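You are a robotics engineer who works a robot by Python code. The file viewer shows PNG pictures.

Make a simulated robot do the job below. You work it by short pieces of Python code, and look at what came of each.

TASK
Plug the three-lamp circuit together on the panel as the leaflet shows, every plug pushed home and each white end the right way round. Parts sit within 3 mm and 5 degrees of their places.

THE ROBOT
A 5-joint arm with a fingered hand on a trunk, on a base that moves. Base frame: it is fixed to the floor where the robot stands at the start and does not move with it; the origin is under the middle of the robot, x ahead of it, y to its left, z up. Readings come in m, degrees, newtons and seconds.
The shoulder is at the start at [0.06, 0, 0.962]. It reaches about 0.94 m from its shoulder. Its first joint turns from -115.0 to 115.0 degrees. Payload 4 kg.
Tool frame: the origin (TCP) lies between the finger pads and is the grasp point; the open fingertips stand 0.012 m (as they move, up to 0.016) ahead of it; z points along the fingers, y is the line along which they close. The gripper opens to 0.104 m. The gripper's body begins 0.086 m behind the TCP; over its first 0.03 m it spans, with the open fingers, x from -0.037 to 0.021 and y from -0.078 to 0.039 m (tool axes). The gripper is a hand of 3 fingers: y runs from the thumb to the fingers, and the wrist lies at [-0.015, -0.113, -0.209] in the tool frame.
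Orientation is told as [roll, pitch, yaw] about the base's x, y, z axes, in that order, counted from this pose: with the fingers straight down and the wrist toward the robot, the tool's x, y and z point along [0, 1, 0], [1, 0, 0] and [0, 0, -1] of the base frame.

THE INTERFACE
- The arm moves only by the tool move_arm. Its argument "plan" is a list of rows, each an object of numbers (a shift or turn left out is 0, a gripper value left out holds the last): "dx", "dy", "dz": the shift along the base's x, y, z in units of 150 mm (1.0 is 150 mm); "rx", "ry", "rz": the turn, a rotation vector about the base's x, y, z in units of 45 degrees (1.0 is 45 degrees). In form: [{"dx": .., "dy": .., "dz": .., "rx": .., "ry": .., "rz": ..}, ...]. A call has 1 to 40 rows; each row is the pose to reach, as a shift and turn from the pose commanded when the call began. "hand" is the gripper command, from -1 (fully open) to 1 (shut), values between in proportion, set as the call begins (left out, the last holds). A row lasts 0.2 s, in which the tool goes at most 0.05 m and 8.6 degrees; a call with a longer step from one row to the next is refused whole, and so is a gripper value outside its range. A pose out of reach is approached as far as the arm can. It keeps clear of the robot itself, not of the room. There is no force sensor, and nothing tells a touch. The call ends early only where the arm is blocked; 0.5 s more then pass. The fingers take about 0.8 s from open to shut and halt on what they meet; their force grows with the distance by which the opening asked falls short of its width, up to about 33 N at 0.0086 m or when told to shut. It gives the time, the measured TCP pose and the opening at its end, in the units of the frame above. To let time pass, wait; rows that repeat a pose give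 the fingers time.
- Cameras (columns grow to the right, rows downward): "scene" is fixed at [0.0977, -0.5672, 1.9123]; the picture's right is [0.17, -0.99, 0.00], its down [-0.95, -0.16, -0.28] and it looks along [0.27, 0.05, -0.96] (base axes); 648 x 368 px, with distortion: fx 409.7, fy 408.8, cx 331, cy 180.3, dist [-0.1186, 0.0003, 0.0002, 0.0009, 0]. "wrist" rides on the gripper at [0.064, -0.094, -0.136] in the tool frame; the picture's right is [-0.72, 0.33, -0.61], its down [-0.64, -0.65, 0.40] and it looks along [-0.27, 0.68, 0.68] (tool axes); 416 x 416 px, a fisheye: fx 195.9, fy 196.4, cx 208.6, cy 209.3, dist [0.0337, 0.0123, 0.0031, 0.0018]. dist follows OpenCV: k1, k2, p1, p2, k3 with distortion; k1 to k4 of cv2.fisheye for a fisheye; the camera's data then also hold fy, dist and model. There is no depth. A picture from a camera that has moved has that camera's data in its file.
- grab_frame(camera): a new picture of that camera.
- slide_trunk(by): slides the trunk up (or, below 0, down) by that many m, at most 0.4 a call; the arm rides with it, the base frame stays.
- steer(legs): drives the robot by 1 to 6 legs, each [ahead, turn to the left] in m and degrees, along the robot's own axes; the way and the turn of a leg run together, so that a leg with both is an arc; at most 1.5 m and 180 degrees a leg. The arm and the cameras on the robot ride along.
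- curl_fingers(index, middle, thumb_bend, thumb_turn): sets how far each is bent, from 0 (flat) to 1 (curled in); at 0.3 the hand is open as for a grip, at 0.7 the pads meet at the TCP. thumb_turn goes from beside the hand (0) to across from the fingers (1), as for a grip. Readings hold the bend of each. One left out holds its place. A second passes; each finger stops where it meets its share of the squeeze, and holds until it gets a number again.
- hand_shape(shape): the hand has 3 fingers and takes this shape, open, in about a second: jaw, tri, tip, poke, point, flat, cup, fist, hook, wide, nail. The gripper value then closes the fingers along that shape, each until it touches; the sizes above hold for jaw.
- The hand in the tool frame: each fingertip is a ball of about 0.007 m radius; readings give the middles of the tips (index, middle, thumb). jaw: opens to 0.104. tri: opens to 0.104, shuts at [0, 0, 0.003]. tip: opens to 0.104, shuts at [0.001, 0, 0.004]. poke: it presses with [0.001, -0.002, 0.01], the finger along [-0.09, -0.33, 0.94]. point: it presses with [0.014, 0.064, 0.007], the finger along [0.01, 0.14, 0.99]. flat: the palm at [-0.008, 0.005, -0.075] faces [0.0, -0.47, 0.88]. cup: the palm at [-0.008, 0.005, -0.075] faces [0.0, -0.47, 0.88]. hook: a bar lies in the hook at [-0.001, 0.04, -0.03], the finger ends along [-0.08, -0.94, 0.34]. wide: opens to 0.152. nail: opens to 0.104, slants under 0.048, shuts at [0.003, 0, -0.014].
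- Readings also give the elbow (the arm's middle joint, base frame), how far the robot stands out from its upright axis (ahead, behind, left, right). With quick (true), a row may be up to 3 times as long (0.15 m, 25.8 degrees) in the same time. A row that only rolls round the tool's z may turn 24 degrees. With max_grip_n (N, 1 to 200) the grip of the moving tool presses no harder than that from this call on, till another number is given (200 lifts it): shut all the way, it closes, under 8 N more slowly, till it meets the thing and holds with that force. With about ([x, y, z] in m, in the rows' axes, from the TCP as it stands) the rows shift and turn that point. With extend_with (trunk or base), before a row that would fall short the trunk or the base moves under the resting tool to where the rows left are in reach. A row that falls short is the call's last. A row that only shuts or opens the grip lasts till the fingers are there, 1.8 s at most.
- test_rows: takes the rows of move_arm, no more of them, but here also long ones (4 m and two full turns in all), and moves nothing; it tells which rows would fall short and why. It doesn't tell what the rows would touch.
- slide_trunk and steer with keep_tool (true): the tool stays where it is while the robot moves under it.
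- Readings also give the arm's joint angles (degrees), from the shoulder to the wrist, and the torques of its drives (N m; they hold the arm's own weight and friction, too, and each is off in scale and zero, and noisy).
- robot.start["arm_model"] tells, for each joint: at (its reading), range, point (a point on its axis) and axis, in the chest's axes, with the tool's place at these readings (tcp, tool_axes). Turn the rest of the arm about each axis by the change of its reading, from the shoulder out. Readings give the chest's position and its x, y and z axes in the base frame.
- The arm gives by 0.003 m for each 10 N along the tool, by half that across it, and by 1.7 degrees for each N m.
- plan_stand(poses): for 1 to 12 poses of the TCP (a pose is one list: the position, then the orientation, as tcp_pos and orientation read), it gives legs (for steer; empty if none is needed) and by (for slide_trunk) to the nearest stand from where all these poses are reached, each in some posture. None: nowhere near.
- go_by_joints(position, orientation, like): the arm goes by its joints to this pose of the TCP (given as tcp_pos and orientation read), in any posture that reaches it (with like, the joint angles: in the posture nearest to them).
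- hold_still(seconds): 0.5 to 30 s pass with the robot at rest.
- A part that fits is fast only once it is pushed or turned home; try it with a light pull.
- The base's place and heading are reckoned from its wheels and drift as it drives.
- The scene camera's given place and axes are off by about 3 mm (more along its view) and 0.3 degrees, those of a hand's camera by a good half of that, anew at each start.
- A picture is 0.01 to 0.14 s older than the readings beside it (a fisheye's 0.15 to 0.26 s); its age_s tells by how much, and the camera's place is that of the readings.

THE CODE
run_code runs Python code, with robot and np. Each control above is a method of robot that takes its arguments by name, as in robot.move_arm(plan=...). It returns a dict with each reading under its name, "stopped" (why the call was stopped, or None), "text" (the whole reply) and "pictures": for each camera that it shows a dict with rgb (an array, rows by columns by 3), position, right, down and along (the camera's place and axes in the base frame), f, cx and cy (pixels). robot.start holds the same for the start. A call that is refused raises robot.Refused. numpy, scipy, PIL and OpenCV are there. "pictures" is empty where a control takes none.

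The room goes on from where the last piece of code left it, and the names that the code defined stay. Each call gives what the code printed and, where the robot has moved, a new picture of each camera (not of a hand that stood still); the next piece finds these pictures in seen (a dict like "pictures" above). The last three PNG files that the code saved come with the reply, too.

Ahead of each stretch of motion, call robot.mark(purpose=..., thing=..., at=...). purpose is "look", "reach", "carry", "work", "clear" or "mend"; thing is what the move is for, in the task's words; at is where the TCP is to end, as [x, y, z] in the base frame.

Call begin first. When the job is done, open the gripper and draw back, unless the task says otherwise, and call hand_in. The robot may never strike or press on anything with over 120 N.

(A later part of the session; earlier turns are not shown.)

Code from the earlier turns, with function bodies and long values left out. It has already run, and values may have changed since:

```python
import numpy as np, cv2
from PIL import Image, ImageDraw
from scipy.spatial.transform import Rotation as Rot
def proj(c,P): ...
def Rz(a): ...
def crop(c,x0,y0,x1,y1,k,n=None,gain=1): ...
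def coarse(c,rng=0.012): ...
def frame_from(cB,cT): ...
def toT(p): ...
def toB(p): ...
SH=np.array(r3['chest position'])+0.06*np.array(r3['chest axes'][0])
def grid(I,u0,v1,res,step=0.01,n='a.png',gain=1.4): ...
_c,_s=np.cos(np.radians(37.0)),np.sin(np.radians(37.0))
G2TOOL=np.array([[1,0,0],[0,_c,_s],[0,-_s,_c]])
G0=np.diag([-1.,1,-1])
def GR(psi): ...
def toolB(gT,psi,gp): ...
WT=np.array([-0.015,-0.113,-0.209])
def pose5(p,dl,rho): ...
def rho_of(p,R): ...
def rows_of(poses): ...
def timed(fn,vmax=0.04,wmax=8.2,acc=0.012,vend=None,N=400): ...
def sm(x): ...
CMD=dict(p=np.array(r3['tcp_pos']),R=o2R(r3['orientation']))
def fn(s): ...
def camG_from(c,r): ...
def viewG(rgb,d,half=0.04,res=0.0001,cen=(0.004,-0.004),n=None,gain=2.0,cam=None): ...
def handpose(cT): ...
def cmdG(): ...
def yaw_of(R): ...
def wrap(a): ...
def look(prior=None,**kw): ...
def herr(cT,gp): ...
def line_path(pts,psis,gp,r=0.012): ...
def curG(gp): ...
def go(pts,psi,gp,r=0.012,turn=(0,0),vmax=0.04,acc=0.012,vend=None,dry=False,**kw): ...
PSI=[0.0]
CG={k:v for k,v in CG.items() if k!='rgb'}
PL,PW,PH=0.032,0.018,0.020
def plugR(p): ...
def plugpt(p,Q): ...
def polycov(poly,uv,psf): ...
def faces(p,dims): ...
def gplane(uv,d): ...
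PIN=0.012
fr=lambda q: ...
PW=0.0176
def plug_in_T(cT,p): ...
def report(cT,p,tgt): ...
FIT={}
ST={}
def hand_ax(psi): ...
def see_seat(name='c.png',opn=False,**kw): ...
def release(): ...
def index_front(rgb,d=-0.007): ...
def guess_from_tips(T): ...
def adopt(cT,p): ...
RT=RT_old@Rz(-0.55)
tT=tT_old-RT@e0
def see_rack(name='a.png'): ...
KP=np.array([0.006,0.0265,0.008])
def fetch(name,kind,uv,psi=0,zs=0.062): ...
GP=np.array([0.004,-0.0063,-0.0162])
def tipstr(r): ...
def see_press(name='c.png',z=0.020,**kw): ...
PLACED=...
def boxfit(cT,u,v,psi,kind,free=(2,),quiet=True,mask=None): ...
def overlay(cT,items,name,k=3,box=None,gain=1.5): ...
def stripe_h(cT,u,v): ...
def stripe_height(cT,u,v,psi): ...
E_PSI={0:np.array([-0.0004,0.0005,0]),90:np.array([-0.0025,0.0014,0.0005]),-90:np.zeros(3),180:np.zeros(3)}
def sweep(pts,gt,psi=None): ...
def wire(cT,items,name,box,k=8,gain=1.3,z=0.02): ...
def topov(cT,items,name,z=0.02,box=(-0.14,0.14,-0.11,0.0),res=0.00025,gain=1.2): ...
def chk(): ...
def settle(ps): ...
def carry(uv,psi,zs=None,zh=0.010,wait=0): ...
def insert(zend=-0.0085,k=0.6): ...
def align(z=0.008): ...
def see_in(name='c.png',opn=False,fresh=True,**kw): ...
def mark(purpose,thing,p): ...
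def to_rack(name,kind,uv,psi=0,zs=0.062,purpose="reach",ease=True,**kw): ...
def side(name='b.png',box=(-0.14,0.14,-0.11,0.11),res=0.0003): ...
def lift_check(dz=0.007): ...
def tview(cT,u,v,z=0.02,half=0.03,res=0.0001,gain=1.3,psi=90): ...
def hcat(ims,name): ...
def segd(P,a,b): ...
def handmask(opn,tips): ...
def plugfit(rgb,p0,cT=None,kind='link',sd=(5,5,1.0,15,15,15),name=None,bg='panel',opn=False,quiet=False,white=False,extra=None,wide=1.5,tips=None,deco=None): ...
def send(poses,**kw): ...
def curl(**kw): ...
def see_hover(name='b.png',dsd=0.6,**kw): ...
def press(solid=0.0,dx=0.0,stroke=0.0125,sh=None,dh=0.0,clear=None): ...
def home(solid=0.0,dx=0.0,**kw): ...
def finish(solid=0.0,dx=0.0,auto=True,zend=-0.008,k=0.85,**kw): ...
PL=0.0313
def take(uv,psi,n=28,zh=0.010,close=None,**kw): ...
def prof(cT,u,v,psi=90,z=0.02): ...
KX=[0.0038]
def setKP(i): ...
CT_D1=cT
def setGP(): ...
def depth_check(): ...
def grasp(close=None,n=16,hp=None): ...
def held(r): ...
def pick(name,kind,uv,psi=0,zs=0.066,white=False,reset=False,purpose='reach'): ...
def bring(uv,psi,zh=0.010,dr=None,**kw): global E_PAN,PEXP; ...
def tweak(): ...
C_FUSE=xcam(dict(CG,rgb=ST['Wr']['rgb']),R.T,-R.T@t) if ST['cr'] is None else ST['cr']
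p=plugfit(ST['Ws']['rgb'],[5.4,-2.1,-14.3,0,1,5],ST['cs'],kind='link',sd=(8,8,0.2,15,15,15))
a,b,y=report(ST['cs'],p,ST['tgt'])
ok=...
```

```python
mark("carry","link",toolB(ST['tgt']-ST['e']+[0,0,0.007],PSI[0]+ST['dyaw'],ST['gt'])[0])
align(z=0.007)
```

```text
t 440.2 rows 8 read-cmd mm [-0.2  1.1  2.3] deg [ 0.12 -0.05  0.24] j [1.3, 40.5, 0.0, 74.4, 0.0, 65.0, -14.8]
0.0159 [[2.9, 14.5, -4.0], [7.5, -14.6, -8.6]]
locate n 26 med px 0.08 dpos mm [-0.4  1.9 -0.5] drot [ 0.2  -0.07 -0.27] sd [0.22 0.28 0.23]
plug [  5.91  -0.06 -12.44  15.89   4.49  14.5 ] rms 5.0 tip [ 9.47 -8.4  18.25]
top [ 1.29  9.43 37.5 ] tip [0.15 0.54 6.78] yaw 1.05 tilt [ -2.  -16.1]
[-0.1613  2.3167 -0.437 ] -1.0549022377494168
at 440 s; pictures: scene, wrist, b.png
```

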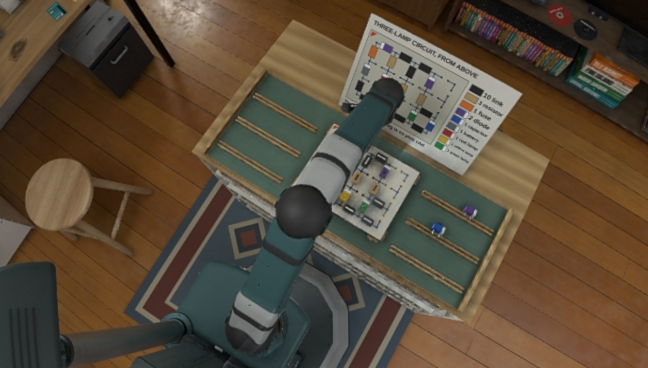

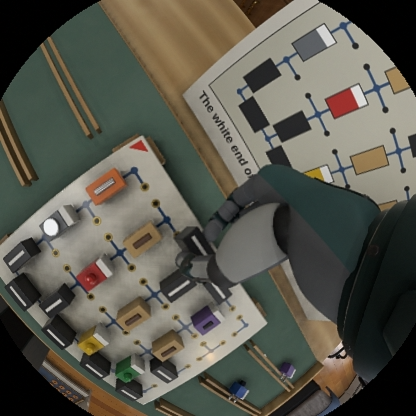

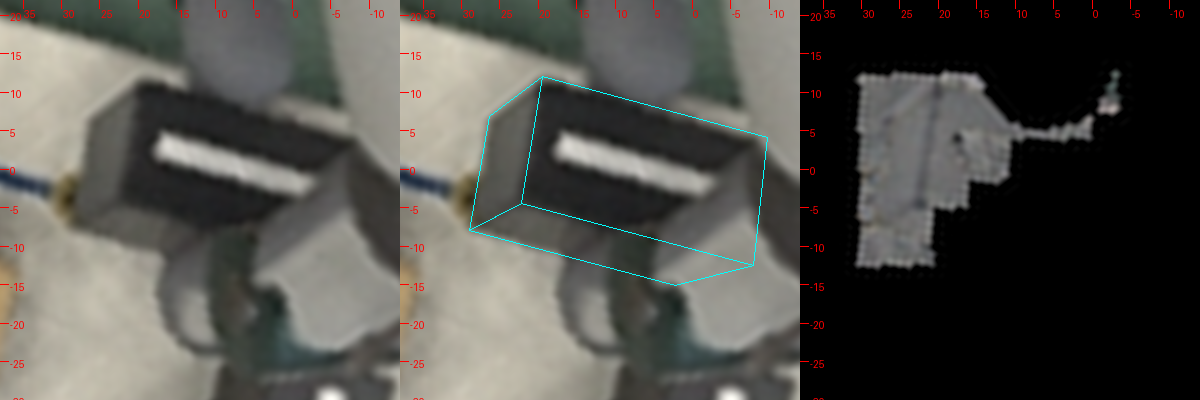

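```python
def see_in(name='c.png',opn=False,fresh=True,**kw):
    if fresh: W,c,cT=look(do_coarse=True); ST['Ws']=W; ST['cs']=cT
    W,cT=ST['Ws'],ST['cs']
    R,t=handpose(cT); g=R.T@(ST['tgt']+[0,0,0.0265]-t)*1e3; rv=np.degrees(Rot.from_matrix(R.T@GR(ST['psi1'])).as_rotvec())
    g1=np.r_[g,rv]; g2=ST['p'].copy(); g2[2]=g[2]; g2[1]-=0.7; g2[3]*=0.7; best=None
    for g0 in ([g1] if opn else [(2*g1+g2)/3,g2]):
        p=plugfit(W['rgb'],g0,cT,kind=ST['kind'],sd=(8,8,1,15,15,15),opn=opn,white=ST.get('white',False),wide=2.25,quiet=True,**kw)
        if best is None or FIT['rms']<best[0]: best=(FIT['rms'],g0)
        if FIT['rms']<6.5: break
    p=plugfit(W['rgb'],best[1],cT,kind=ST['kind'],sd=(8,8,1,15,15,15),name=name,opn=opn,white=ST.get('white',False),wide=2.25,**kw)
    a,b,y=report(cT,p,ST['tgt']); ee=herr(cT,ST['gt']); print('hand e',np.round(ee[0]*1e3,2),np.round(ee[1],2))
    ST['top']=a-ST['tgt']
    return a-ST['tgt'],b-ST['tgt']
finish(solid=0.0,k=0.9,stroke=0.0135,zend=-0.0088)
```

```text
t 442.1 rows 9 read-cmd mm [0.1 3.8 5.2] deg [ 0.5   0.05 -0.01] j [1.3, 39.9, 0.0, 77.6, 0.0, 62.0, -13.6]
insert 0.0171 [[4.1, 15.5, -6.1], [8.7, -16.8, -9.9]] dtq [-0.9  3.5  0.   4.   0.   1.5 -0.1]
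locate n 27 med px 0.09 dpos mm [0.  3.6 1.3] drot [ 0.43 -0.04 -0.  ] sd [0.16 0.24 0.17]
plug [  8.58  -1.93 -17.94   2.28  -0.72  14.14] rms 7.6 tip [ 8.34 -3.24 14.03]
top [-1.65  0.89 29.22] tip [-1.06 -0.07 -2.76] yaw 0.72 tilt [ 1.1 -1.7]
hand e [0.19 4.98 1.34] [ 0.43 -0.04 -0.  ]
pins in False
at 442 s; pictures: scene, wrist, a.png
```

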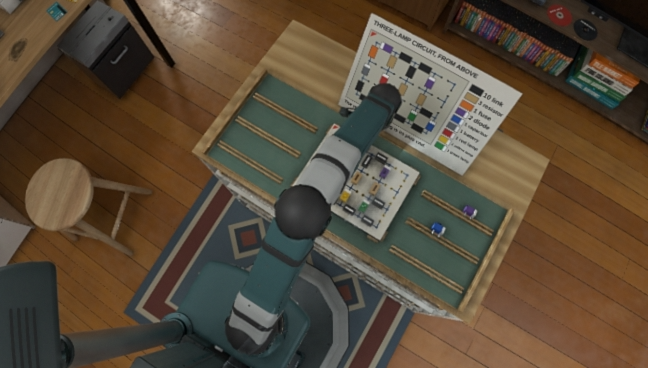

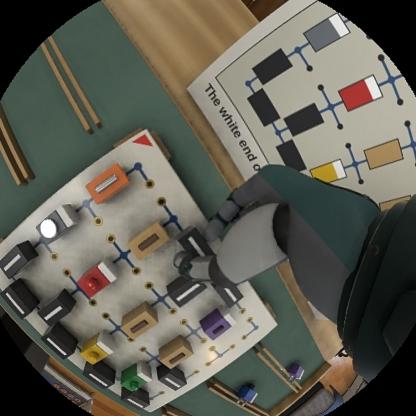

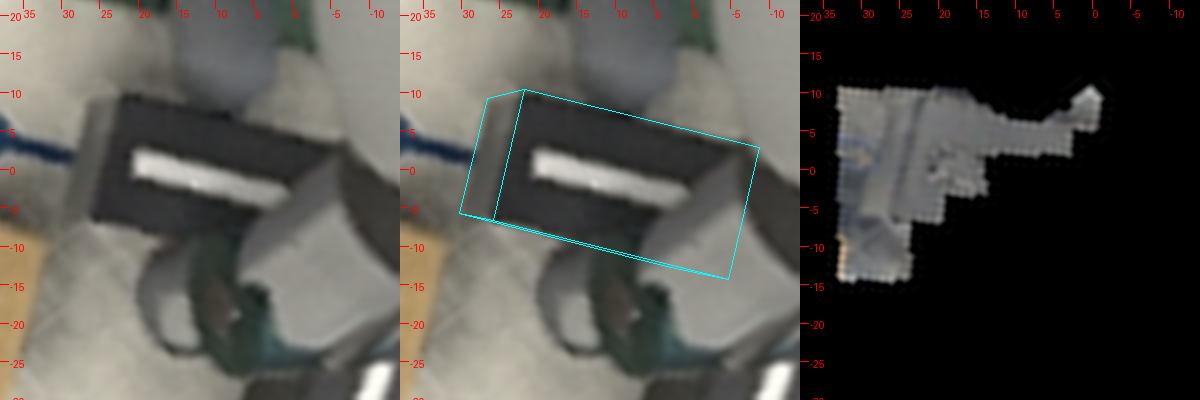

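```python
ST['top']=np.array([-0.0007,0.0009,0.0265])
home(solid=0.0,stroke=0.0135)
```

```text
open 0.0317 [[4.0, 13.0, -7.4], [2.0, -31.1, -20.1]]
t 445.9 rows 13 read-cmd mm [-0.2  1.7  9.3] deg [ 1.   -0.08  0.06] j [2.3, 35.1, 0.0, 84.6, 0.0, 59.4, 0.3]
press [[5.9, 9.6, -15.9], [0.9, -30.7, -20.5]] dtq [ 0.4  8.3 -0.1  3.7  0.  -0.5  0. ]
locate n 26 med px 0.09 dpos mm [-0.3 -1.2  1. ] drot [ 0.97 -0.08 -0.09] sd [0.21 0.31 0.19]
plug [ 7.31 18.75 -0.79 -0.4   1.14  0.3 ] rms 7.6 tip [ 7.95 18.97 31.21]
top [-0.36  0.33 20.39] tip [ -0.94   1.1  -11.6 ] yaw -0.37 tilt [-1.1  1.4]
hand e [-0.   2.6  5.4] [ 0.97 -0.08 -0.09] KP [ 1.   7.1 11.9] top z by parallax 17.6
at 446 s; pictures: scene, wrist, c.png
```

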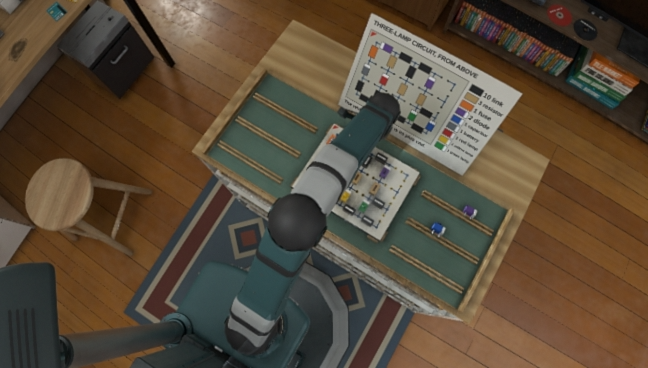

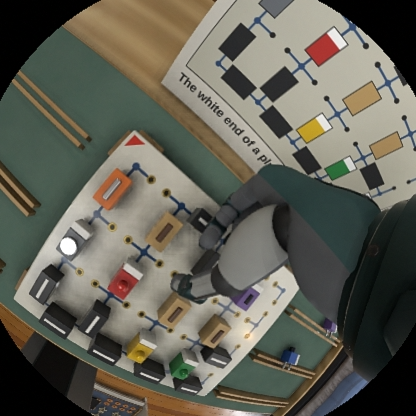

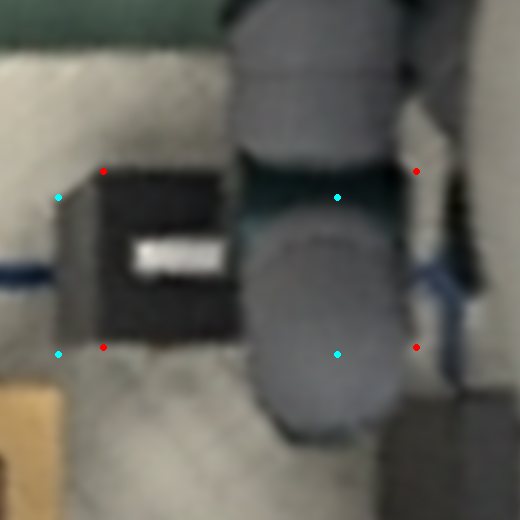

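```python
PLACED.append(('link',-28.5,85.5,0))
FELT=-0.026
def lying(u,v,tilt,yaw=0.,z=None):
    """plug frame (x: toward white end, y: width, z: toward pins), origin body centre"""
    t=np.radians(tilt); zc=FELT+0.010*abs(np.sin(t))+0.009*np.cos(t) if z is None else z
    ex=np.array([1.,0,0]); ez=np.array([0,-np.cos(t),np.sin(t)]); ey=np.cross(ez,ex)
    return Rz(yaw)@np.stack([ex,ey,ez],1),np.array([u*1e-3,v*1e-3,zc])
def plug_lines(R,c,L=None):
    l=(L or PL)/2; V=np.array([[sx*l,sy*.009,sz*.01] for sz in(-1,1) for sx,sy in((1,1),(1,-1),(-1,-1),(-1,1))])
    E=[(i,(i+1)%4) for i in range(4)]+[(4+i,4+(i+1)%4) for i in range(4)]+[(i,i+4) for i in range(4)]
    S_=[V[[a,b]] for a,b in E]+[np.array([[s*.0095,0,.01],[s*.0095,0,.024]]) for s in(-1,1)]
    return [s@R.T+c for s in S_]
def show(cam,R,c,half=22,k=10,gain=1.5,extra=()):
    uv=proj(cam,c); x0,y0=int(uv[0])-half,int(uv[1])-half; x0=max(x0,0); y0=max(y0,0)
    J=crop(cam['rgb'],x0,y0,x0+2*half,min(y0+2*half,cam['rgb'].shape[0]),k,None,gain); D=ImageDraw.Draw(J)
    for s in plug_lines(R,c): D.line([tuple(a) for a in (proj(cam,s)-[x0,y0]+.5)*k],fill='yellow')
    for P in extra:
        a=(proj(cam,P)-[x0,y0]+.5)*k; D.ellipse([a[0]-3,a[1]-3,a[0]+3,a[1]+3],fill='red')
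    return J
Rd,cd=lying(311,91.5,40); Rc_,cc=lying(259.5,3,28)
hcat([show(C_FUSE,Rd,cd,k=12),show(CT_D1,Rd,cd,k=12)],'a.png')
hcat([show(C_FUSE,Rc_,cc,half=26,k=10),show(CT_D1,Rc_,cc,half=26,k=10)],'b.png')
```

```text
at 446 s; pictures: a.png, b.png
```

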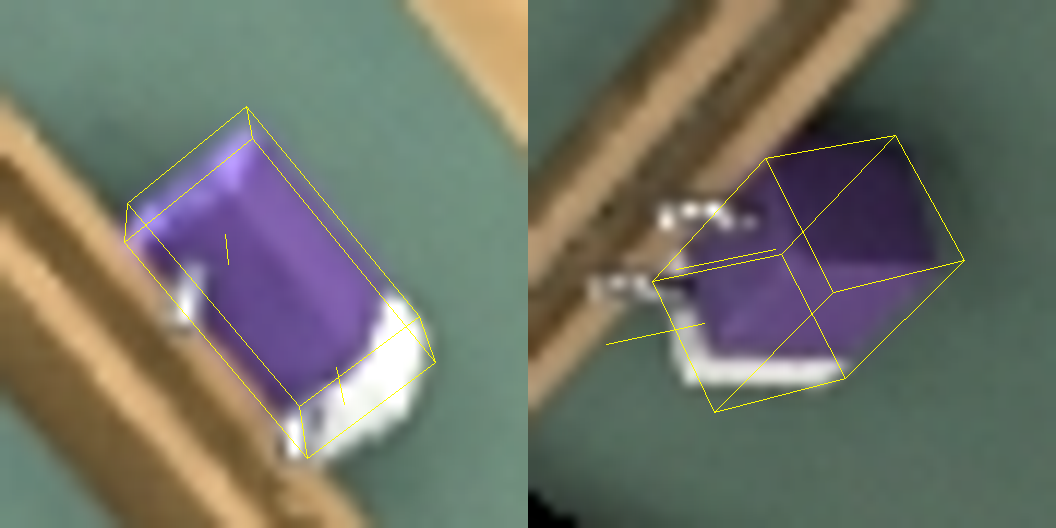

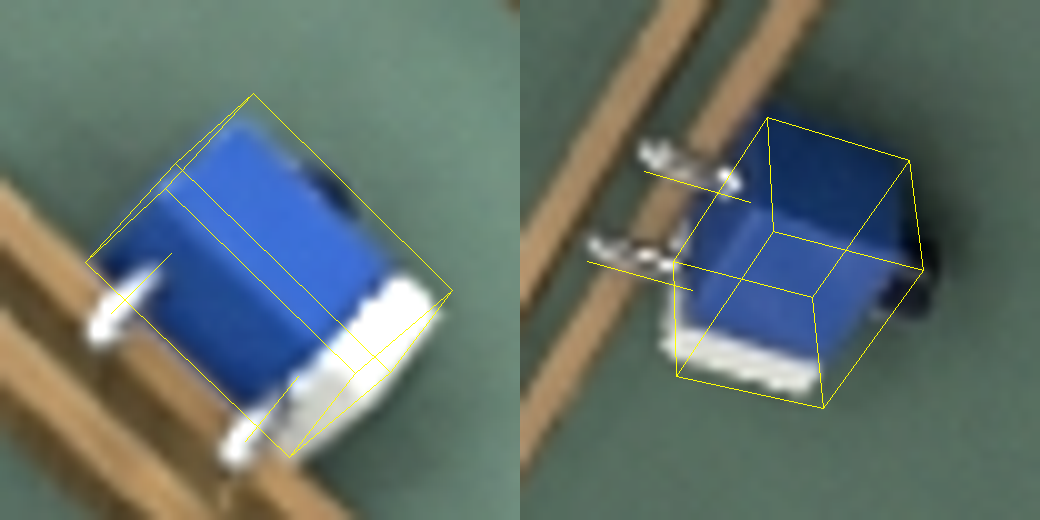

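```python
import inspect,os
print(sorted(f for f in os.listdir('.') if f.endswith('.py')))
import subprocess
def src(n):
    try: return inspect.getsource(globals()[n])
    except Exception as e:
        out=[]
        for f in sorted(os.listdir('.')):
            if f.endswith('.py'):
                s=open(f).read().split('\n')
                for i,l in enumerate(s):
                    if l.startswith('def '+n+'('):
                        j=i+1
                        while j<len(s) and (s[j].startswith(' ') or s[j]==''): j+=1
                        out.append('#'+f+'\n'+'\n'.join(s[i:j]))
        return out[-1] if out else n+' not found'
for n in ['send','go','toolB','curG','look','pose5','rho_of','hd','tipstr','cmdG','handpose','herr','locate','plug_lines','line_path','sm','_mark']:
    print(src(n))
```

```text
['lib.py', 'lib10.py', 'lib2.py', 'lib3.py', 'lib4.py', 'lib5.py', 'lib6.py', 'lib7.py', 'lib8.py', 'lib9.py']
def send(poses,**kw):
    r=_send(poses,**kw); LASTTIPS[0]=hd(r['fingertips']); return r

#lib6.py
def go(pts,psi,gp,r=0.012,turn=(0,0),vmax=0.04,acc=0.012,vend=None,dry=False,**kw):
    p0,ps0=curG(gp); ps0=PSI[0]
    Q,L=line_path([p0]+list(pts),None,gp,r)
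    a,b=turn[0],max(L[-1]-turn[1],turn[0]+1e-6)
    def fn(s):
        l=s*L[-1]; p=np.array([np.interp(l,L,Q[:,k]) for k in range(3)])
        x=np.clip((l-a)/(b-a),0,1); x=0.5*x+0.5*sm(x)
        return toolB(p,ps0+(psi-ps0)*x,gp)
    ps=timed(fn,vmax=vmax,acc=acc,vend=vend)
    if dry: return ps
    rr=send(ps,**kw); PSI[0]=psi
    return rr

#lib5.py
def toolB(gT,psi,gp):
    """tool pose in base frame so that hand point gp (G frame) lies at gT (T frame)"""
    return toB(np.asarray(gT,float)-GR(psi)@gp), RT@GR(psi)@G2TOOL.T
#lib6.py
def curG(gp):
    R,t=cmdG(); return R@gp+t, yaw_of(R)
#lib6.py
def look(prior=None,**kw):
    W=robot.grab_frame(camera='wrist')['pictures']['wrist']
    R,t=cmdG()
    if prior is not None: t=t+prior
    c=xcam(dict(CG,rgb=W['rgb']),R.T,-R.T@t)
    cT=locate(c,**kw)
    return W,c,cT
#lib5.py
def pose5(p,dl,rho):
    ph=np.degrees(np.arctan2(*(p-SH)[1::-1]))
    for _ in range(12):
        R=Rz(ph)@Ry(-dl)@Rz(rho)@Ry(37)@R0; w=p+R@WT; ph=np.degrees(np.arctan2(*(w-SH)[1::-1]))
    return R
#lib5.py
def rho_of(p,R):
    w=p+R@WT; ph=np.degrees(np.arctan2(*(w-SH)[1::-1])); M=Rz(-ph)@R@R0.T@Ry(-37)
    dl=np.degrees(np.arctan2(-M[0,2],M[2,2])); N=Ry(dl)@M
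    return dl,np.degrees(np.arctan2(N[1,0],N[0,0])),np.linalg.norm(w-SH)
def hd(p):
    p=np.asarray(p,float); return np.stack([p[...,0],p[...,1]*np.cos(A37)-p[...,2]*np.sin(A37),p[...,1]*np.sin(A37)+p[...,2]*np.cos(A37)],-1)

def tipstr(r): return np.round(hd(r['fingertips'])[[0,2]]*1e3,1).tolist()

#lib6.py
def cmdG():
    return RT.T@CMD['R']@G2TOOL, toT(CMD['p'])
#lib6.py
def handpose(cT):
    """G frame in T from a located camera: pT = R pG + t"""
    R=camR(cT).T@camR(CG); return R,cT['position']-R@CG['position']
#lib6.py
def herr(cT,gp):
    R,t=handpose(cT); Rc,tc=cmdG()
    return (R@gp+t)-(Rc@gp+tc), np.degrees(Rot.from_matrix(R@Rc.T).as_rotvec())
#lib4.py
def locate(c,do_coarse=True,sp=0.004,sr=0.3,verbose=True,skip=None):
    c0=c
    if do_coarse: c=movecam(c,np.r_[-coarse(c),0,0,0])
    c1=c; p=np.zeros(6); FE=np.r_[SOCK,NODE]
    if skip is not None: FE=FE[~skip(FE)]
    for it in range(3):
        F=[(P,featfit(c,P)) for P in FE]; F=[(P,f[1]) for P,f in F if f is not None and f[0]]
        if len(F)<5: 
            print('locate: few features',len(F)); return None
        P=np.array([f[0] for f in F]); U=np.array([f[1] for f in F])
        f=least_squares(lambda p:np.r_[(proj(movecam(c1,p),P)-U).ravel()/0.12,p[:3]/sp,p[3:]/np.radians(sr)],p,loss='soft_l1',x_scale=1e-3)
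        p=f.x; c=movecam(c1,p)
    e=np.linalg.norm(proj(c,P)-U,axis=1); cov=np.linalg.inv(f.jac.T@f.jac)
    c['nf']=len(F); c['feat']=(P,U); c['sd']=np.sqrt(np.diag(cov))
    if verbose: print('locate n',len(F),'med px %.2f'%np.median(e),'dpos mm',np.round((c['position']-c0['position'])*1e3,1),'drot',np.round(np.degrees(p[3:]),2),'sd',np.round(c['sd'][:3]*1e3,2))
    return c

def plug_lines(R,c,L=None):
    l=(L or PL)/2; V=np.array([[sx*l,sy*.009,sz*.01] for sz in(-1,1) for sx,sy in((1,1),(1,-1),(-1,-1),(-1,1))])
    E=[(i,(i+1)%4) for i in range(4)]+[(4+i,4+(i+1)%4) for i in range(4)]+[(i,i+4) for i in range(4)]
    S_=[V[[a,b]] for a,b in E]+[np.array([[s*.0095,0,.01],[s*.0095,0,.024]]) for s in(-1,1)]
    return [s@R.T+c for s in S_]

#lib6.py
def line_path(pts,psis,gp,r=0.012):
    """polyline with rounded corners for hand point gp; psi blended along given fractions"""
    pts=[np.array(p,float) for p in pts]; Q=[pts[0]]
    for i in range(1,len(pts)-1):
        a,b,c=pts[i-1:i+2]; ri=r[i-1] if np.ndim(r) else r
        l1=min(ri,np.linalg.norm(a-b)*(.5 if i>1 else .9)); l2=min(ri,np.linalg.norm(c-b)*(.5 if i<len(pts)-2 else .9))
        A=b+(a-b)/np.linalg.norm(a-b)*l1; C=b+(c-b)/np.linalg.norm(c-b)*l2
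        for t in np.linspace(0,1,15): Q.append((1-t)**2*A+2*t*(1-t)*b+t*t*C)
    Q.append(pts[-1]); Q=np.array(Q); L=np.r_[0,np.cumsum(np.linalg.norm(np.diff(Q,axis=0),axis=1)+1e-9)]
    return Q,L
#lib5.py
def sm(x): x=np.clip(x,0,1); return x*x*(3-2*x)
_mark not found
at 446 s; pictures: none, as the robot has not moved
```

```python
for n in ['to_rack','carry','press','see_press','setGP','setKP','hand_ax','GR','see_hover','see_in','adopt','tweak','xcam','proj','crop']:
    print(src(n))
```

```text
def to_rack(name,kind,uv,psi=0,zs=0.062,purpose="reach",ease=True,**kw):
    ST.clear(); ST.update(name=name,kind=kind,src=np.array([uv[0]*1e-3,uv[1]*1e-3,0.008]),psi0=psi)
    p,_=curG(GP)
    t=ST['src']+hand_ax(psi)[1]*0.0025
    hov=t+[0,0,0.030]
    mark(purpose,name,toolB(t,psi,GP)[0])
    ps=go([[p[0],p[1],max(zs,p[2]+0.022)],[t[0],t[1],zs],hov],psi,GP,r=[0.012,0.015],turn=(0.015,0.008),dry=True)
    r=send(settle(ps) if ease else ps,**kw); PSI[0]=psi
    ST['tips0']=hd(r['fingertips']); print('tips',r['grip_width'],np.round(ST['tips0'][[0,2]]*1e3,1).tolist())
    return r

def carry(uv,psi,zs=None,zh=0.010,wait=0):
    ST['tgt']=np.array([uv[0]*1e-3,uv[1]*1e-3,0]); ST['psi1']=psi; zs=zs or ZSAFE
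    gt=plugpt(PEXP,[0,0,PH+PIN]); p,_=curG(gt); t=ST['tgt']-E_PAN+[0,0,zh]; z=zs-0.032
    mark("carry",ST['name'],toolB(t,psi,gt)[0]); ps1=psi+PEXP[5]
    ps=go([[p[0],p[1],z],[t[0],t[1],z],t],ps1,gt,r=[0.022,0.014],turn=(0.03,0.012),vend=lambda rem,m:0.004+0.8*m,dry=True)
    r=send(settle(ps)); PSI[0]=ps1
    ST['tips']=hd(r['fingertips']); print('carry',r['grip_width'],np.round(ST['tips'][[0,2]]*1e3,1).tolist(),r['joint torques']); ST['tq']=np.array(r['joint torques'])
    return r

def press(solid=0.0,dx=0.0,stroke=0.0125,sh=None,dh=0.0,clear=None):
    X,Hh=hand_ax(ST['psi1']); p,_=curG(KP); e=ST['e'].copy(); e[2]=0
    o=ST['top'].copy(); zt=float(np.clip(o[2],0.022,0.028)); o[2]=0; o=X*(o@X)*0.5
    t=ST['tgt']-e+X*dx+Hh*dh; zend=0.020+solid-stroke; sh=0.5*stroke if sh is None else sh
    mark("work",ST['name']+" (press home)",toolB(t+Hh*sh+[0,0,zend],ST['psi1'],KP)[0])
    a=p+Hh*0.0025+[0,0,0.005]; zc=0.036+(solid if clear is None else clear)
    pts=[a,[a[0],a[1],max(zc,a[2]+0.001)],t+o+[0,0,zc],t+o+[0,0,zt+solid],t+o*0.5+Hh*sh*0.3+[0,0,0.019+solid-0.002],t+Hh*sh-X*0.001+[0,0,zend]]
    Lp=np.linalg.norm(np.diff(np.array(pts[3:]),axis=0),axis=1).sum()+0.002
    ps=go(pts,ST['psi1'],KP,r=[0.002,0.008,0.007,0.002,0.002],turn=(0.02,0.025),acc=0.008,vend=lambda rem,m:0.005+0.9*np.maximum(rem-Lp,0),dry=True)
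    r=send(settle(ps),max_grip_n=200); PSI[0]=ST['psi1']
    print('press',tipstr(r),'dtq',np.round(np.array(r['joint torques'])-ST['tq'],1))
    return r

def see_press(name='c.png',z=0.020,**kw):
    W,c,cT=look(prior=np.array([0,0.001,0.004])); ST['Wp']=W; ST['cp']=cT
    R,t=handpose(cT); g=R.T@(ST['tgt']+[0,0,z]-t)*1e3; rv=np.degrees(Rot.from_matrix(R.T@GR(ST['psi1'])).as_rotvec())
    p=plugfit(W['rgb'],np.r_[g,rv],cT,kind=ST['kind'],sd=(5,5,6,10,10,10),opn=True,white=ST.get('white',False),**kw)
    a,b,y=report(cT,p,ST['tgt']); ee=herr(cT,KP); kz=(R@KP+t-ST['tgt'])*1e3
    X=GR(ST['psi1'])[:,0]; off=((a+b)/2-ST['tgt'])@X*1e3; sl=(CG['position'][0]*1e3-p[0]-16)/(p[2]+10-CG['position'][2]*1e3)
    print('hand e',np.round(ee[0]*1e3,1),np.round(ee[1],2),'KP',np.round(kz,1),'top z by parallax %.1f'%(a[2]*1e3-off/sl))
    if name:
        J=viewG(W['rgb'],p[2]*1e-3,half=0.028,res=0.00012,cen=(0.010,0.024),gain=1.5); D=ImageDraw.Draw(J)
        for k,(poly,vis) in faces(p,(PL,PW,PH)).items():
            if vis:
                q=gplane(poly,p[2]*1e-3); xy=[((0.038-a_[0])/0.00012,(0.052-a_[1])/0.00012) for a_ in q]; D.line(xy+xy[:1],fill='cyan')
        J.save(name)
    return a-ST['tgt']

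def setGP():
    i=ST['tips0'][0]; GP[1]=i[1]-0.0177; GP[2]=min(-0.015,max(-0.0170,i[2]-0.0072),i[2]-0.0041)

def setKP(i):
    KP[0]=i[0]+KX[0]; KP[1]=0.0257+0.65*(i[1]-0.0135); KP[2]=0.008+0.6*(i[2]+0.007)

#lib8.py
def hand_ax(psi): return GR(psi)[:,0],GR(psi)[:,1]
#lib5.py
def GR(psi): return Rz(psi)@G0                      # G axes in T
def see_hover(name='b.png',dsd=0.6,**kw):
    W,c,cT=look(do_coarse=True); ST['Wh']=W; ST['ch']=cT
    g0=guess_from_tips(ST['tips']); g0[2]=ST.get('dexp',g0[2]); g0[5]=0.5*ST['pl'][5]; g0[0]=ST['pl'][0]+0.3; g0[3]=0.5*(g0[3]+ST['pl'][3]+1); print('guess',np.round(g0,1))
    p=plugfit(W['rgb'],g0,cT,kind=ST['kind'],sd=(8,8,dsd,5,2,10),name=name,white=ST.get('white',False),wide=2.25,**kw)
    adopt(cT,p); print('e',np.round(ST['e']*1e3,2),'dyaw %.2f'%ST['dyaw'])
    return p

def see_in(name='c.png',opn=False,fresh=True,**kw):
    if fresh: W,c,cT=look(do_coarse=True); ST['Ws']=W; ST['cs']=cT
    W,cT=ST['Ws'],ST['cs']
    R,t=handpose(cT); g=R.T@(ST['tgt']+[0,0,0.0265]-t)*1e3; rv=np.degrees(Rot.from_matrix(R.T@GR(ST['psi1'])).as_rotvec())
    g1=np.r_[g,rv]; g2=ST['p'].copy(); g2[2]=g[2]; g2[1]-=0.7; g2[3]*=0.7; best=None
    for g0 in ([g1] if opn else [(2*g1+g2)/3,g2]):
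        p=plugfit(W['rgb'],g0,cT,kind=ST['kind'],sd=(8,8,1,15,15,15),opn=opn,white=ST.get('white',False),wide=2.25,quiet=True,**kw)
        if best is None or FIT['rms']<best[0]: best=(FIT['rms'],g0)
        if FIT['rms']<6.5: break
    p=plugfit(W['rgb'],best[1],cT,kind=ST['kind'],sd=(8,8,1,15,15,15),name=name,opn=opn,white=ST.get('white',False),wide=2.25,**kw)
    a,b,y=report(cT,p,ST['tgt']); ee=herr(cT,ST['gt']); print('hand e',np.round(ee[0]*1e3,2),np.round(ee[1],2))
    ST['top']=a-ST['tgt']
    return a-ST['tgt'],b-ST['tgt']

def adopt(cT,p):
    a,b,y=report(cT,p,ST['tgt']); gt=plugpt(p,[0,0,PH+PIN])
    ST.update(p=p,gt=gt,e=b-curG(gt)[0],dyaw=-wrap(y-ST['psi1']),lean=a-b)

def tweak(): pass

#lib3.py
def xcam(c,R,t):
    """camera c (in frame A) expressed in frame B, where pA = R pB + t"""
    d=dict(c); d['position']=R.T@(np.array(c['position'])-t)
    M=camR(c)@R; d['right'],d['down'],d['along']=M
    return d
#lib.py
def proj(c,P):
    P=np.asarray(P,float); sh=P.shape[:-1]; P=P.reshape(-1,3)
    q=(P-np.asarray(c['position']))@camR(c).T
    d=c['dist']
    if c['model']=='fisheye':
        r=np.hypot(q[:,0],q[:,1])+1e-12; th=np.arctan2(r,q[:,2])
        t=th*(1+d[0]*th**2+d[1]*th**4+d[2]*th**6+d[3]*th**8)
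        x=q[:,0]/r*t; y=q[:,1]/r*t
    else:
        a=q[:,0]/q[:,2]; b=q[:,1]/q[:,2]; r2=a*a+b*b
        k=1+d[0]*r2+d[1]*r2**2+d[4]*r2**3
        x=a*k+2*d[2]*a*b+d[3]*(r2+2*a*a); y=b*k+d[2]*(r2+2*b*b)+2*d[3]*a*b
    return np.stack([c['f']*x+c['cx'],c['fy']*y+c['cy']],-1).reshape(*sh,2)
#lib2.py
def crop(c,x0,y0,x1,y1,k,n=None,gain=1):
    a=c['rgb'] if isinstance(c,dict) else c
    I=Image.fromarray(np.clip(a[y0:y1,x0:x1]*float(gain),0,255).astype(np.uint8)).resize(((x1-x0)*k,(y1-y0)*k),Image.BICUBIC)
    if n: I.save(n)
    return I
at 446 s; pictures: none, as the robot has not moved
```

```python
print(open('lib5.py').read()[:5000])
print('G0',G0,'G2TOOL',G2TOOL,'RT',RT,'tT',tT,'CG',{k:v for k,v in CG.items() if k!='rgb'})
print(CMD,PSI,GP,KP,KX,PL,PW,PH,PIN,E_PSI)
print(src('_send'))
S=robot.grab_frame(camera='scene'); print(S['text'])
Image.fromarray(S['pictures']['scene']['rgb']).resize((1296,736),Image.BICUBIC).save('a.png')
```

```text
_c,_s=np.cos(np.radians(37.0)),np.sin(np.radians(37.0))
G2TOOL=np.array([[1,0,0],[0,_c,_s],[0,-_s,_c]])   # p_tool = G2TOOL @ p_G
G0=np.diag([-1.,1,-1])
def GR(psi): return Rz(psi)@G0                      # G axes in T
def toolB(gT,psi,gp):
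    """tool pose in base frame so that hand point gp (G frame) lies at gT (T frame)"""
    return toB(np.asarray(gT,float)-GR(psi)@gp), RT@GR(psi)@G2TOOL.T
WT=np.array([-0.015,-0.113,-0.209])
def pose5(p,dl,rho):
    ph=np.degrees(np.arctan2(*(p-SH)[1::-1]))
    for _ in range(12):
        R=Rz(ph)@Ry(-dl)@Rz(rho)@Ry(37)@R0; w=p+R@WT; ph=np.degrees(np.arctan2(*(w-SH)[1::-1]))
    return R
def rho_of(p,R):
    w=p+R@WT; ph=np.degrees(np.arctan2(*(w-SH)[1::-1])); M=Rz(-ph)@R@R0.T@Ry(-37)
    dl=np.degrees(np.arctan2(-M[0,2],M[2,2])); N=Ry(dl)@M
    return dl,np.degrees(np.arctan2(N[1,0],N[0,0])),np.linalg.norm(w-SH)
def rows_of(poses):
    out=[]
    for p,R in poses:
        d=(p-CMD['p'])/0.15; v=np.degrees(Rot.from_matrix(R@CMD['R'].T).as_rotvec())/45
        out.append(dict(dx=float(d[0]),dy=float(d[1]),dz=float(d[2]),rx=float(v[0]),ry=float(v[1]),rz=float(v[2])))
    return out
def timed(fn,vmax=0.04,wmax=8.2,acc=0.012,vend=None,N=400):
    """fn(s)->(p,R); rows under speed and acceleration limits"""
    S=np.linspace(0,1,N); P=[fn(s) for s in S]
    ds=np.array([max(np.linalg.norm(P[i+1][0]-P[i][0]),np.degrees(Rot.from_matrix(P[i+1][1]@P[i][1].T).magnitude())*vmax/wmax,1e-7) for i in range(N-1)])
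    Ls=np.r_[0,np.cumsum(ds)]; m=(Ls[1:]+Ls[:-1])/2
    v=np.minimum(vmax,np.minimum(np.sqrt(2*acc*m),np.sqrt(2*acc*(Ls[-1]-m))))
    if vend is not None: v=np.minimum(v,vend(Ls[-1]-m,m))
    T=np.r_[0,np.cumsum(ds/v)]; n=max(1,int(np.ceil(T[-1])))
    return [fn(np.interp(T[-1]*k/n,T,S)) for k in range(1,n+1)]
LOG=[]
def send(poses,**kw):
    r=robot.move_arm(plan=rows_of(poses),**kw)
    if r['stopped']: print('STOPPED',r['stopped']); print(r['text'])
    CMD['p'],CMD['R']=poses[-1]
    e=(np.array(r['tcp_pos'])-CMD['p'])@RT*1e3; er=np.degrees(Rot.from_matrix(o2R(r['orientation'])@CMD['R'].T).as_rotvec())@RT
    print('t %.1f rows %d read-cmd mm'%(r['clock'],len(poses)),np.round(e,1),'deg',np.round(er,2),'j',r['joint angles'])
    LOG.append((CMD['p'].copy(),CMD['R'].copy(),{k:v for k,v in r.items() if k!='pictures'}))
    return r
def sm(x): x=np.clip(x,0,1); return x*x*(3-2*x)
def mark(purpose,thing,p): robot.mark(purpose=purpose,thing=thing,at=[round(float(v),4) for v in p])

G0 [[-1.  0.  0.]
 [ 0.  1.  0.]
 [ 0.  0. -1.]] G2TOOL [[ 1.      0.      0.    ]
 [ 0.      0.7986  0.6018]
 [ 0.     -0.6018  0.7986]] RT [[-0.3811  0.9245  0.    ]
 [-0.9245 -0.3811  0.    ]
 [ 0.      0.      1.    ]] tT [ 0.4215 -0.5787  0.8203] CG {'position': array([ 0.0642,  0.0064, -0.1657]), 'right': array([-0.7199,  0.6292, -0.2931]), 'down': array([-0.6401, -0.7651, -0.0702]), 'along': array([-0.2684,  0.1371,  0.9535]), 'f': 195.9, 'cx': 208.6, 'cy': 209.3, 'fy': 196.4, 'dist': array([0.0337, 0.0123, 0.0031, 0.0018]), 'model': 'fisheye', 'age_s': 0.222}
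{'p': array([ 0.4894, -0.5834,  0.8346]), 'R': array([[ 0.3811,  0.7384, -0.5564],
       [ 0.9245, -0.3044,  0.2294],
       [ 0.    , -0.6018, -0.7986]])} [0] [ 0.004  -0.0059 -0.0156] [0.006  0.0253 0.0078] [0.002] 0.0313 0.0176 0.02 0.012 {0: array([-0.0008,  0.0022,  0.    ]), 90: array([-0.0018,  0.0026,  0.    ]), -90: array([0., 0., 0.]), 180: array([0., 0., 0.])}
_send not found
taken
at 446 s; pictures: a.png
```

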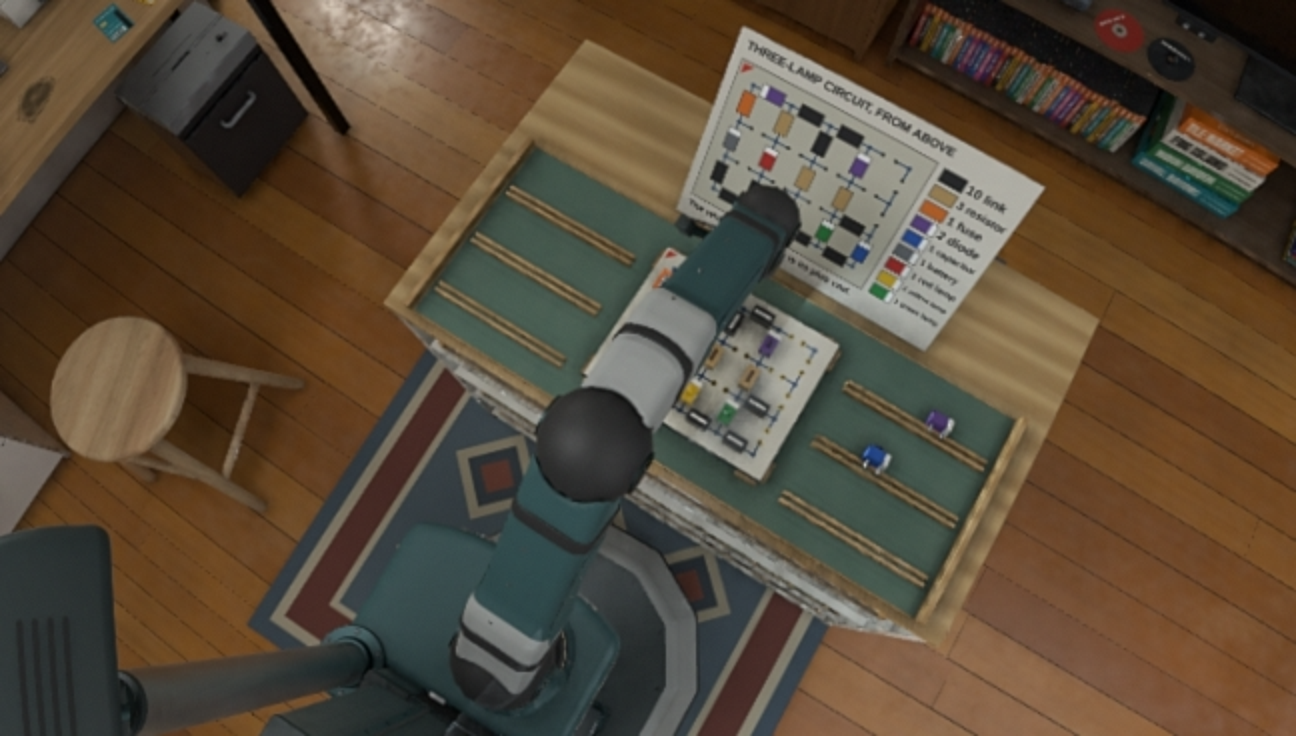

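```python
from scipy.optimize import brentq
EZ=np.array([0,0,1.])
def RY(az,beta):
    a,b=np.radians(az),np.radians(beta); y=np.array([np.sin(a),np.cos(a),0]); m=np.cross(EZ,y); z=-np.cos(b)*EZ+np.sin(b)*m
    return np.stack([np.cross(y,z),y,z],1)
AX=np.array([0,_s,_c]); SHT=toT(SH)
def offplane(p,R):
    w=p+R@WT; d=(w-SHT)[:2]; d/=np.linalg.norm(d); a=R@AX
    return np.degrees(np.arcsin(a[0]*d[1]-a[1]*d[0]))
def az_of(pT,beta,pt=np.zeros(3)):
    f=lambda az:(lambda R:offplane(pT-R@pt,R))(RY(az,beta))
    return brentq(f,-60,130)
def poseY(pT,beta,pt=np.zeros(3)):
    R=RY(az_of(pT,beta,pt),beta); return toB(pT-R@pt),RT@R
print('SHT',SHT, robot.start['arm_model'])
for nm,p in [('diode',[.310,.088,-.014]),('cap',[.259,.001,-.014]),('openD',[.305,.115,-.017]),('openC',[.275,.025,-.017])]:
    p=np.array(p); print(nm,[(b,round(az_of(p,b),1)) for b in(-45,-40,-35,0,30,40,45,50,55,60,65)])
for v in(-.11,-.02,.07):
    for u in(.22,.26,.30,.34,.37):
        p=np.array([u,v,-.002]); print(u,v,[(b,round(az_of(p,b),1)) for b in(40,45,50,55,60)])
```

```text
SHT [-0.0025 -0.4526  0.145 ] {'at': [-0.97, 0.76, 0.0, 107.42, 0.0, 34.82, 0.79], 'range': [[-112.0, 112.0], [-18.0, 155.0], [0.0, 0.0], [2.0, 147.0], [0.0, 0.0], [-115.0, 115.0], [-172.0, 172.0]], 'point': [[0.06, -0.0001, -0.1039], [0.06, -0.0001, -0.0039], [0.0613, -0.0001, 0.0979], [0.1018, 0.0006, 0.3349], [0.2213, 0.0026, 0.335], [0.4504, 0.0065, 0.2598], [0.4925, 0.0072, 0.2039]], 'axis': [[0.0, 0.0001, -1.0], [-0.0169, 0.9999, 0.0001], [0.0, 0.0, 0.0], [-0.0169, 0.9999, 0.0001], [0.0, 0.0, 0.0], [-0.0169, 0.9999, 0.0001], [0.6016, 0.0102, -0.7987]], 'slides': [False, False, False, False, False, False, False], 'tcp': [0.5637, 0.024, 0.0507], 'tool_axes': [[-0.0059, 0.9999, 0.0083], [1.0, 0.0059, -0.0001], [-0.0002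, 0.0083, -1.0]]}
diode [(-45, -15.2), (-40, -12.3), (-35, -8.8), (0, 31.4), (30, 66.9), (40, 74.0), (45, 76.7), (50, 79.0), (55, 81.0), (60, 82.5), (65, 83.8)]
cap [(-45, -15.7), (-40, -12.7), (-35, -9.2), (0, 31.6), (30, 67.4), (40, 74.6), (45, 77.3), (50, 79.7), (55, 81.6), (60, 83.2), (65, 84.4)]
openD [(-45, -16.7), (-40, -13.8), (-35, -10.4), (0, 29.8), (30, 65.2), (40, 72.3), (45, 75.0), (50, 77.3), (55, 79.3), (60, 80.8), (65, 82.1)]
openC [(-45, -15.4), (-40, -12.4), (-35, -8.9), (0, 31.7), (30, 67.4), (40, 74.5), (45, 77.3), (50, 79.6), (55, 81.6), (60, 83.1), (65, 84.4)]
0.22 -0.11 [(40, 78.8), (45, 81.5), (50, 83.9), (55, 85.8), (60, 87.4)]
0.26 -0.11 [(40, 82.9), (45, 85.7), (50, 88.1), (55, 90.0), (60, 91.6)]
0.3 -0.11 [(40, 86.6), (45, 89.4), (50, 91.7), (55, 93.7), (60, 95.3)]
0.34 -0.11 [(40, 89.9), (45, 92.7), (50, 95.0), (55, 97.0), (60, 98.5)]
0.37 -0.11 [(40, 92.1), (45, 94.9), (50, 97.2), (55, 99.2), (60, 100.7)]
0.22 -0.02 [(40, 72.1), (45, 74.9), (50, 77.2), (55, 79.2), (60, 80.7)]
0.26 -0.02 [(40, 76.0), (45, 78.8), (50, 81.1), (55, 83.0), (60, 84.6)]
0.3 -0.02 [(40, 79.5), (45, 82.3), (50, 84.6), (55, 86.5), (60, 88.1)]
0.34 -0.02 [(40, 82.7), (45, 85.5), (50, 87.8), (55, 89.8), (60, 91.3)]
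0.37 -0.02 [(40, 85.0), (45, 87.7), (50, 90.1), (55, 92.0), (60, 93.6)]
0.22 0.07 [(40, 67.3), (45, 70.1), (50, 72.4), (55, 74.3), (60, 75.9)]
0.26 0.07 [(40, 70.8), (45, 73.6), (50, 75.9), (55, 77.8), (60, 79.4)]
0.3 0.07 [(40, 74.1), (45, 76.9), (50, 79.2), (55, 81.1), (60, 82.7)]
0.34 0.07 [(40, 77.2), (45, 79.9), (50, 82.2), (55, 84.2), (60, 85.7)]
0.37 0.07 [(40, 79.3), (45, 82.1), (50, 84.4), (55, 86.3), (60, 87.9)]
at 446 s; pictures: none, as the robot has not moved
```

```python
def curT(): return toT(CMD['p']),RT.T@CMD['R']
def path5(pts,Rend,r=0.015,turn=(0,0),vmax=0.04,acc=0.012,vend=None):
    """TCP along pts (T frame), posture (dl,rho) blended from the present one to that of Rend (base frame)"""
    p0,_=curT(); Q,L=line_path([p0]+list(pts),None,None,r)
    d0,r0,_=rho_of(CMD['p'],CMD['R']); d1,r1,_=rho_of(toB(pts[-1]),Rend)
    a,b=turn[0],max(L[-1]-turn[1],turn[0]+1e-6)
    def fn(s):
        l=s*L[-1]; p=toB(np.array([np.interp(l,L,Q[:,k]) for k in range(3)]))
        x=np.clip((l-a)/(b-a),0,1); x=0.5*x+0.5*sm(x)
        return p,pose5(p,d0+(d1-d0)*x,r0+(r1-r0)*x)
    return timed(fn,vmax=vmax,acc=acc,vend=vend)
HANDPTS=np.array([[x,y,z] for x in(-.037,.021) for y in(-.078,.039) for z in(-.086,-.116)]+[[0.064,-0.094,-0.136],list(WT)])
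def lowest(ps):
    for p,R in ps:
        P=toT(p+HANDPTS@R.T)*1e3; k=np.argmin(P[:8,2])
        print(np.round(toT(p)*1e3),'body',np.round(P[k]),'cam',np.round(P[8]),'wrist',np.round(P[9]),'dl,rho',np.round(rho_of(p,R)[:2],1))
gD=np.array([.310,.088,-.010]); Rg=RY(az_of(gD,50),50); A=gD-0.055*Rg[:,2]+[0,0,0.005]
pA,RA=poseY(A,50); p0,_=curT()
ps=path5([p0+[0,0,0.055],A+[-0.05,0,0.04],A],RA,r=[0.02,0.04],turn=(0.06,0.01))
lowest(ps); print(robot.test_rows(plan=rows_of(ps))['text'])
```

```text
[-22.  65.  21.] body [ 15. 147.  67.] cam [-86.  71. 187.] wrist [ -7. 100. 256.] dl,rho [-0.  -0.4]
[-22.  65.  40.] body [ 15. 147.  85.] cam [-86.  71. 205.] wrist [ -7. 100. 275.] dl,rho [-0.  -0.4]
[-13.  64.  67.] body [ 25. 146. 112.] cam [-77.  72. 232.] wrist [  2.  99. 302.] dl,rho [ 0.  -0.4]
[17. 62. 69.] body [ 65. 137. 119.] cam [-46.  69. 235.] wrist [ 36.  83. 306.] dl,rho [ 2.9 -3.5]
[43. 61. 70.] body [ 99. 126. 123.] cam [-20.  64. 235.] wrist [ 63.  64. 307.] dl,rho [ 6.6 -7.5]
[65. 59. 70.] body [129. 113. 128.] cam [  3.  59. 236.] wrist [ 85.  44. 306.] dl,rho [ 10.6 -11.6]
[86. 58. 70.] body [155. 100. 131.] cam [ 24.  53. 236.] wrist [103.  23. 305.] dl,rho [ 14.6 -15.9]
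[106.  57.  70.] body [180.  85. 133.] cam [ 44.  46. 235.] wrist [119.   2. 301.] dl,rho [ 18.8 -20.4]
[126.  55.  70.] body [202.  71. 135.] cam [ 63.  39. 235.] wrist [133. -18. 296.] dl,rho [ 23.  -24.9]
[145.  54.  70.] body [223.  55. 135.] cam [ 81.  32. 234.] wrist [145. -38. 289.] dl,rho [ 27.3 -29.4]
[164.  53.  70.] body [242.  40. 134.] cam [100.  23. 232.] wrist [155. -57. 281.] dl,rho [ 31.7 -34.1]
[184.  52.  70.] body [261.  25. 131.] cam [118.  15. 230.] wrist [165. -75. 271.] dl,rho [ 36.1 -38.8]
[205.  51.  70.] body [279.  11. 127.] cam [136.   6. 227.] wrist [174. -92. 259.] dl,rho [ 40.6 -43.5]
[227.  49.  70.] body [297.  -3. 122.] cam [156.  -3. 224.] wrist [ 184. -107.  245.] dl,rho [ 45.1 -48.3]
[250.  48.  68.] body [315. -16. 113.] cam [176. -13. 217.] wrist [ 194. -120.  228.] dl,rho [ 49.6 -53.1]
[276.  47.  60.] body [335. -26.  97.] cam [198. -21. 204.] wrist [ 206. -130.  203.] dl,rho [ 54.  -57.8]
[298.  47.  46.] body [353. -33.  76.] cam [217. -27. 185.] wrist [ 218. -136.  176.] dl,rho [ 57.5 -61.5]
[312.  47.  35.] body [249. -54.  62.] cam [229. -30. 171.] wrist [ 226. -138.  158.] dl,rho [ 59.1 -63.2]
[318.  47.  30.] body [253. -53.  57.] cam [234. -29. 167.] wrist [ 230. -137.  153.] dl,rho [ 59.1 -63.2]
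every row is in reach
fingertips at the last pose, as now bent (base frame): [[0.335, -0.886, 0.87], [0.301, -0.876, 0.881], [0.356, -0.856, 0.853]]
at 446 s; pictures: scene, wrist
```

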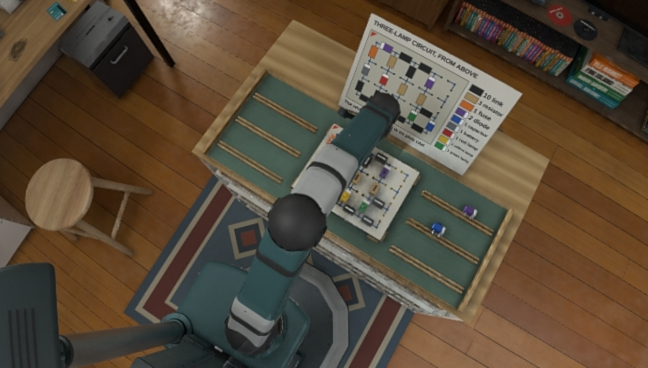

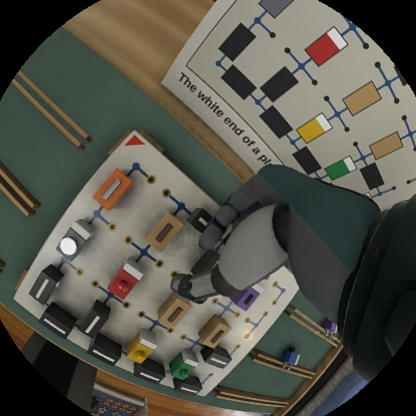

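```python
ST.clear(); ST.update(name='diode (toppled)',mend=True)
mark('mend','diode (toppled)',poseY(gD,50)[0])
r=send(ps,max_grip_n=10)
r=robot.hand_shape(shape='tip'); print(r['text'])
WA=robot.grab_frame(camera='wrist')['pictures']['wrist']
Image.fromarray(WA['rgb']).resize((1040,1040),Image.BICUBIC).save('a.png')
```

```text
t 450.2 rows 19 read-cmd mm [0.1 0.  5. ] deg [ 0.21 -0.07 -0.  ] j [39.0, 24.4, 0.0, 124.0, 0.0, -27.8, 63.2]
clock: 451.1
tcp_pos: [0.343, -0.8907, 0.8557]
orientation: [50.2, -0.1, -104.3]
grip_width: 0.1024
shape: tip
bend: [0.31, 0.94, 0.33, 0.98]
fingertips: [[0.0003, 0.057, 0.0025], [-0.009, -0.0038, -0.0484], [0.0004, -0.0587, 0.0023]]
joint angles: [39.0, 24.4, 0.0, 124.0, 0.0, -27.8, 63.2]
joint torques: [0.12, -15.46, -0.26, -5.11, -0.03, -0.98, 0.06]
elbow: [0.0937, -0.5494, 1.2532]
trunk travel left (down, up): [-0.475, 0.515]
robot x, y, heading: [-0.0527, -0.3818, -19.6]
stands out: [0.564, 0.286, 0.326, 0.409]
chest position: [-0.0525, -0.3822, 0.9666]
chest axes: [[0.9406, -0.3395, 0.0], [0.3395, 0.9406, 0.0], [0.0, 0.0, 1.0]]
at 451 s; pictures: scene, wrist, a.png
```

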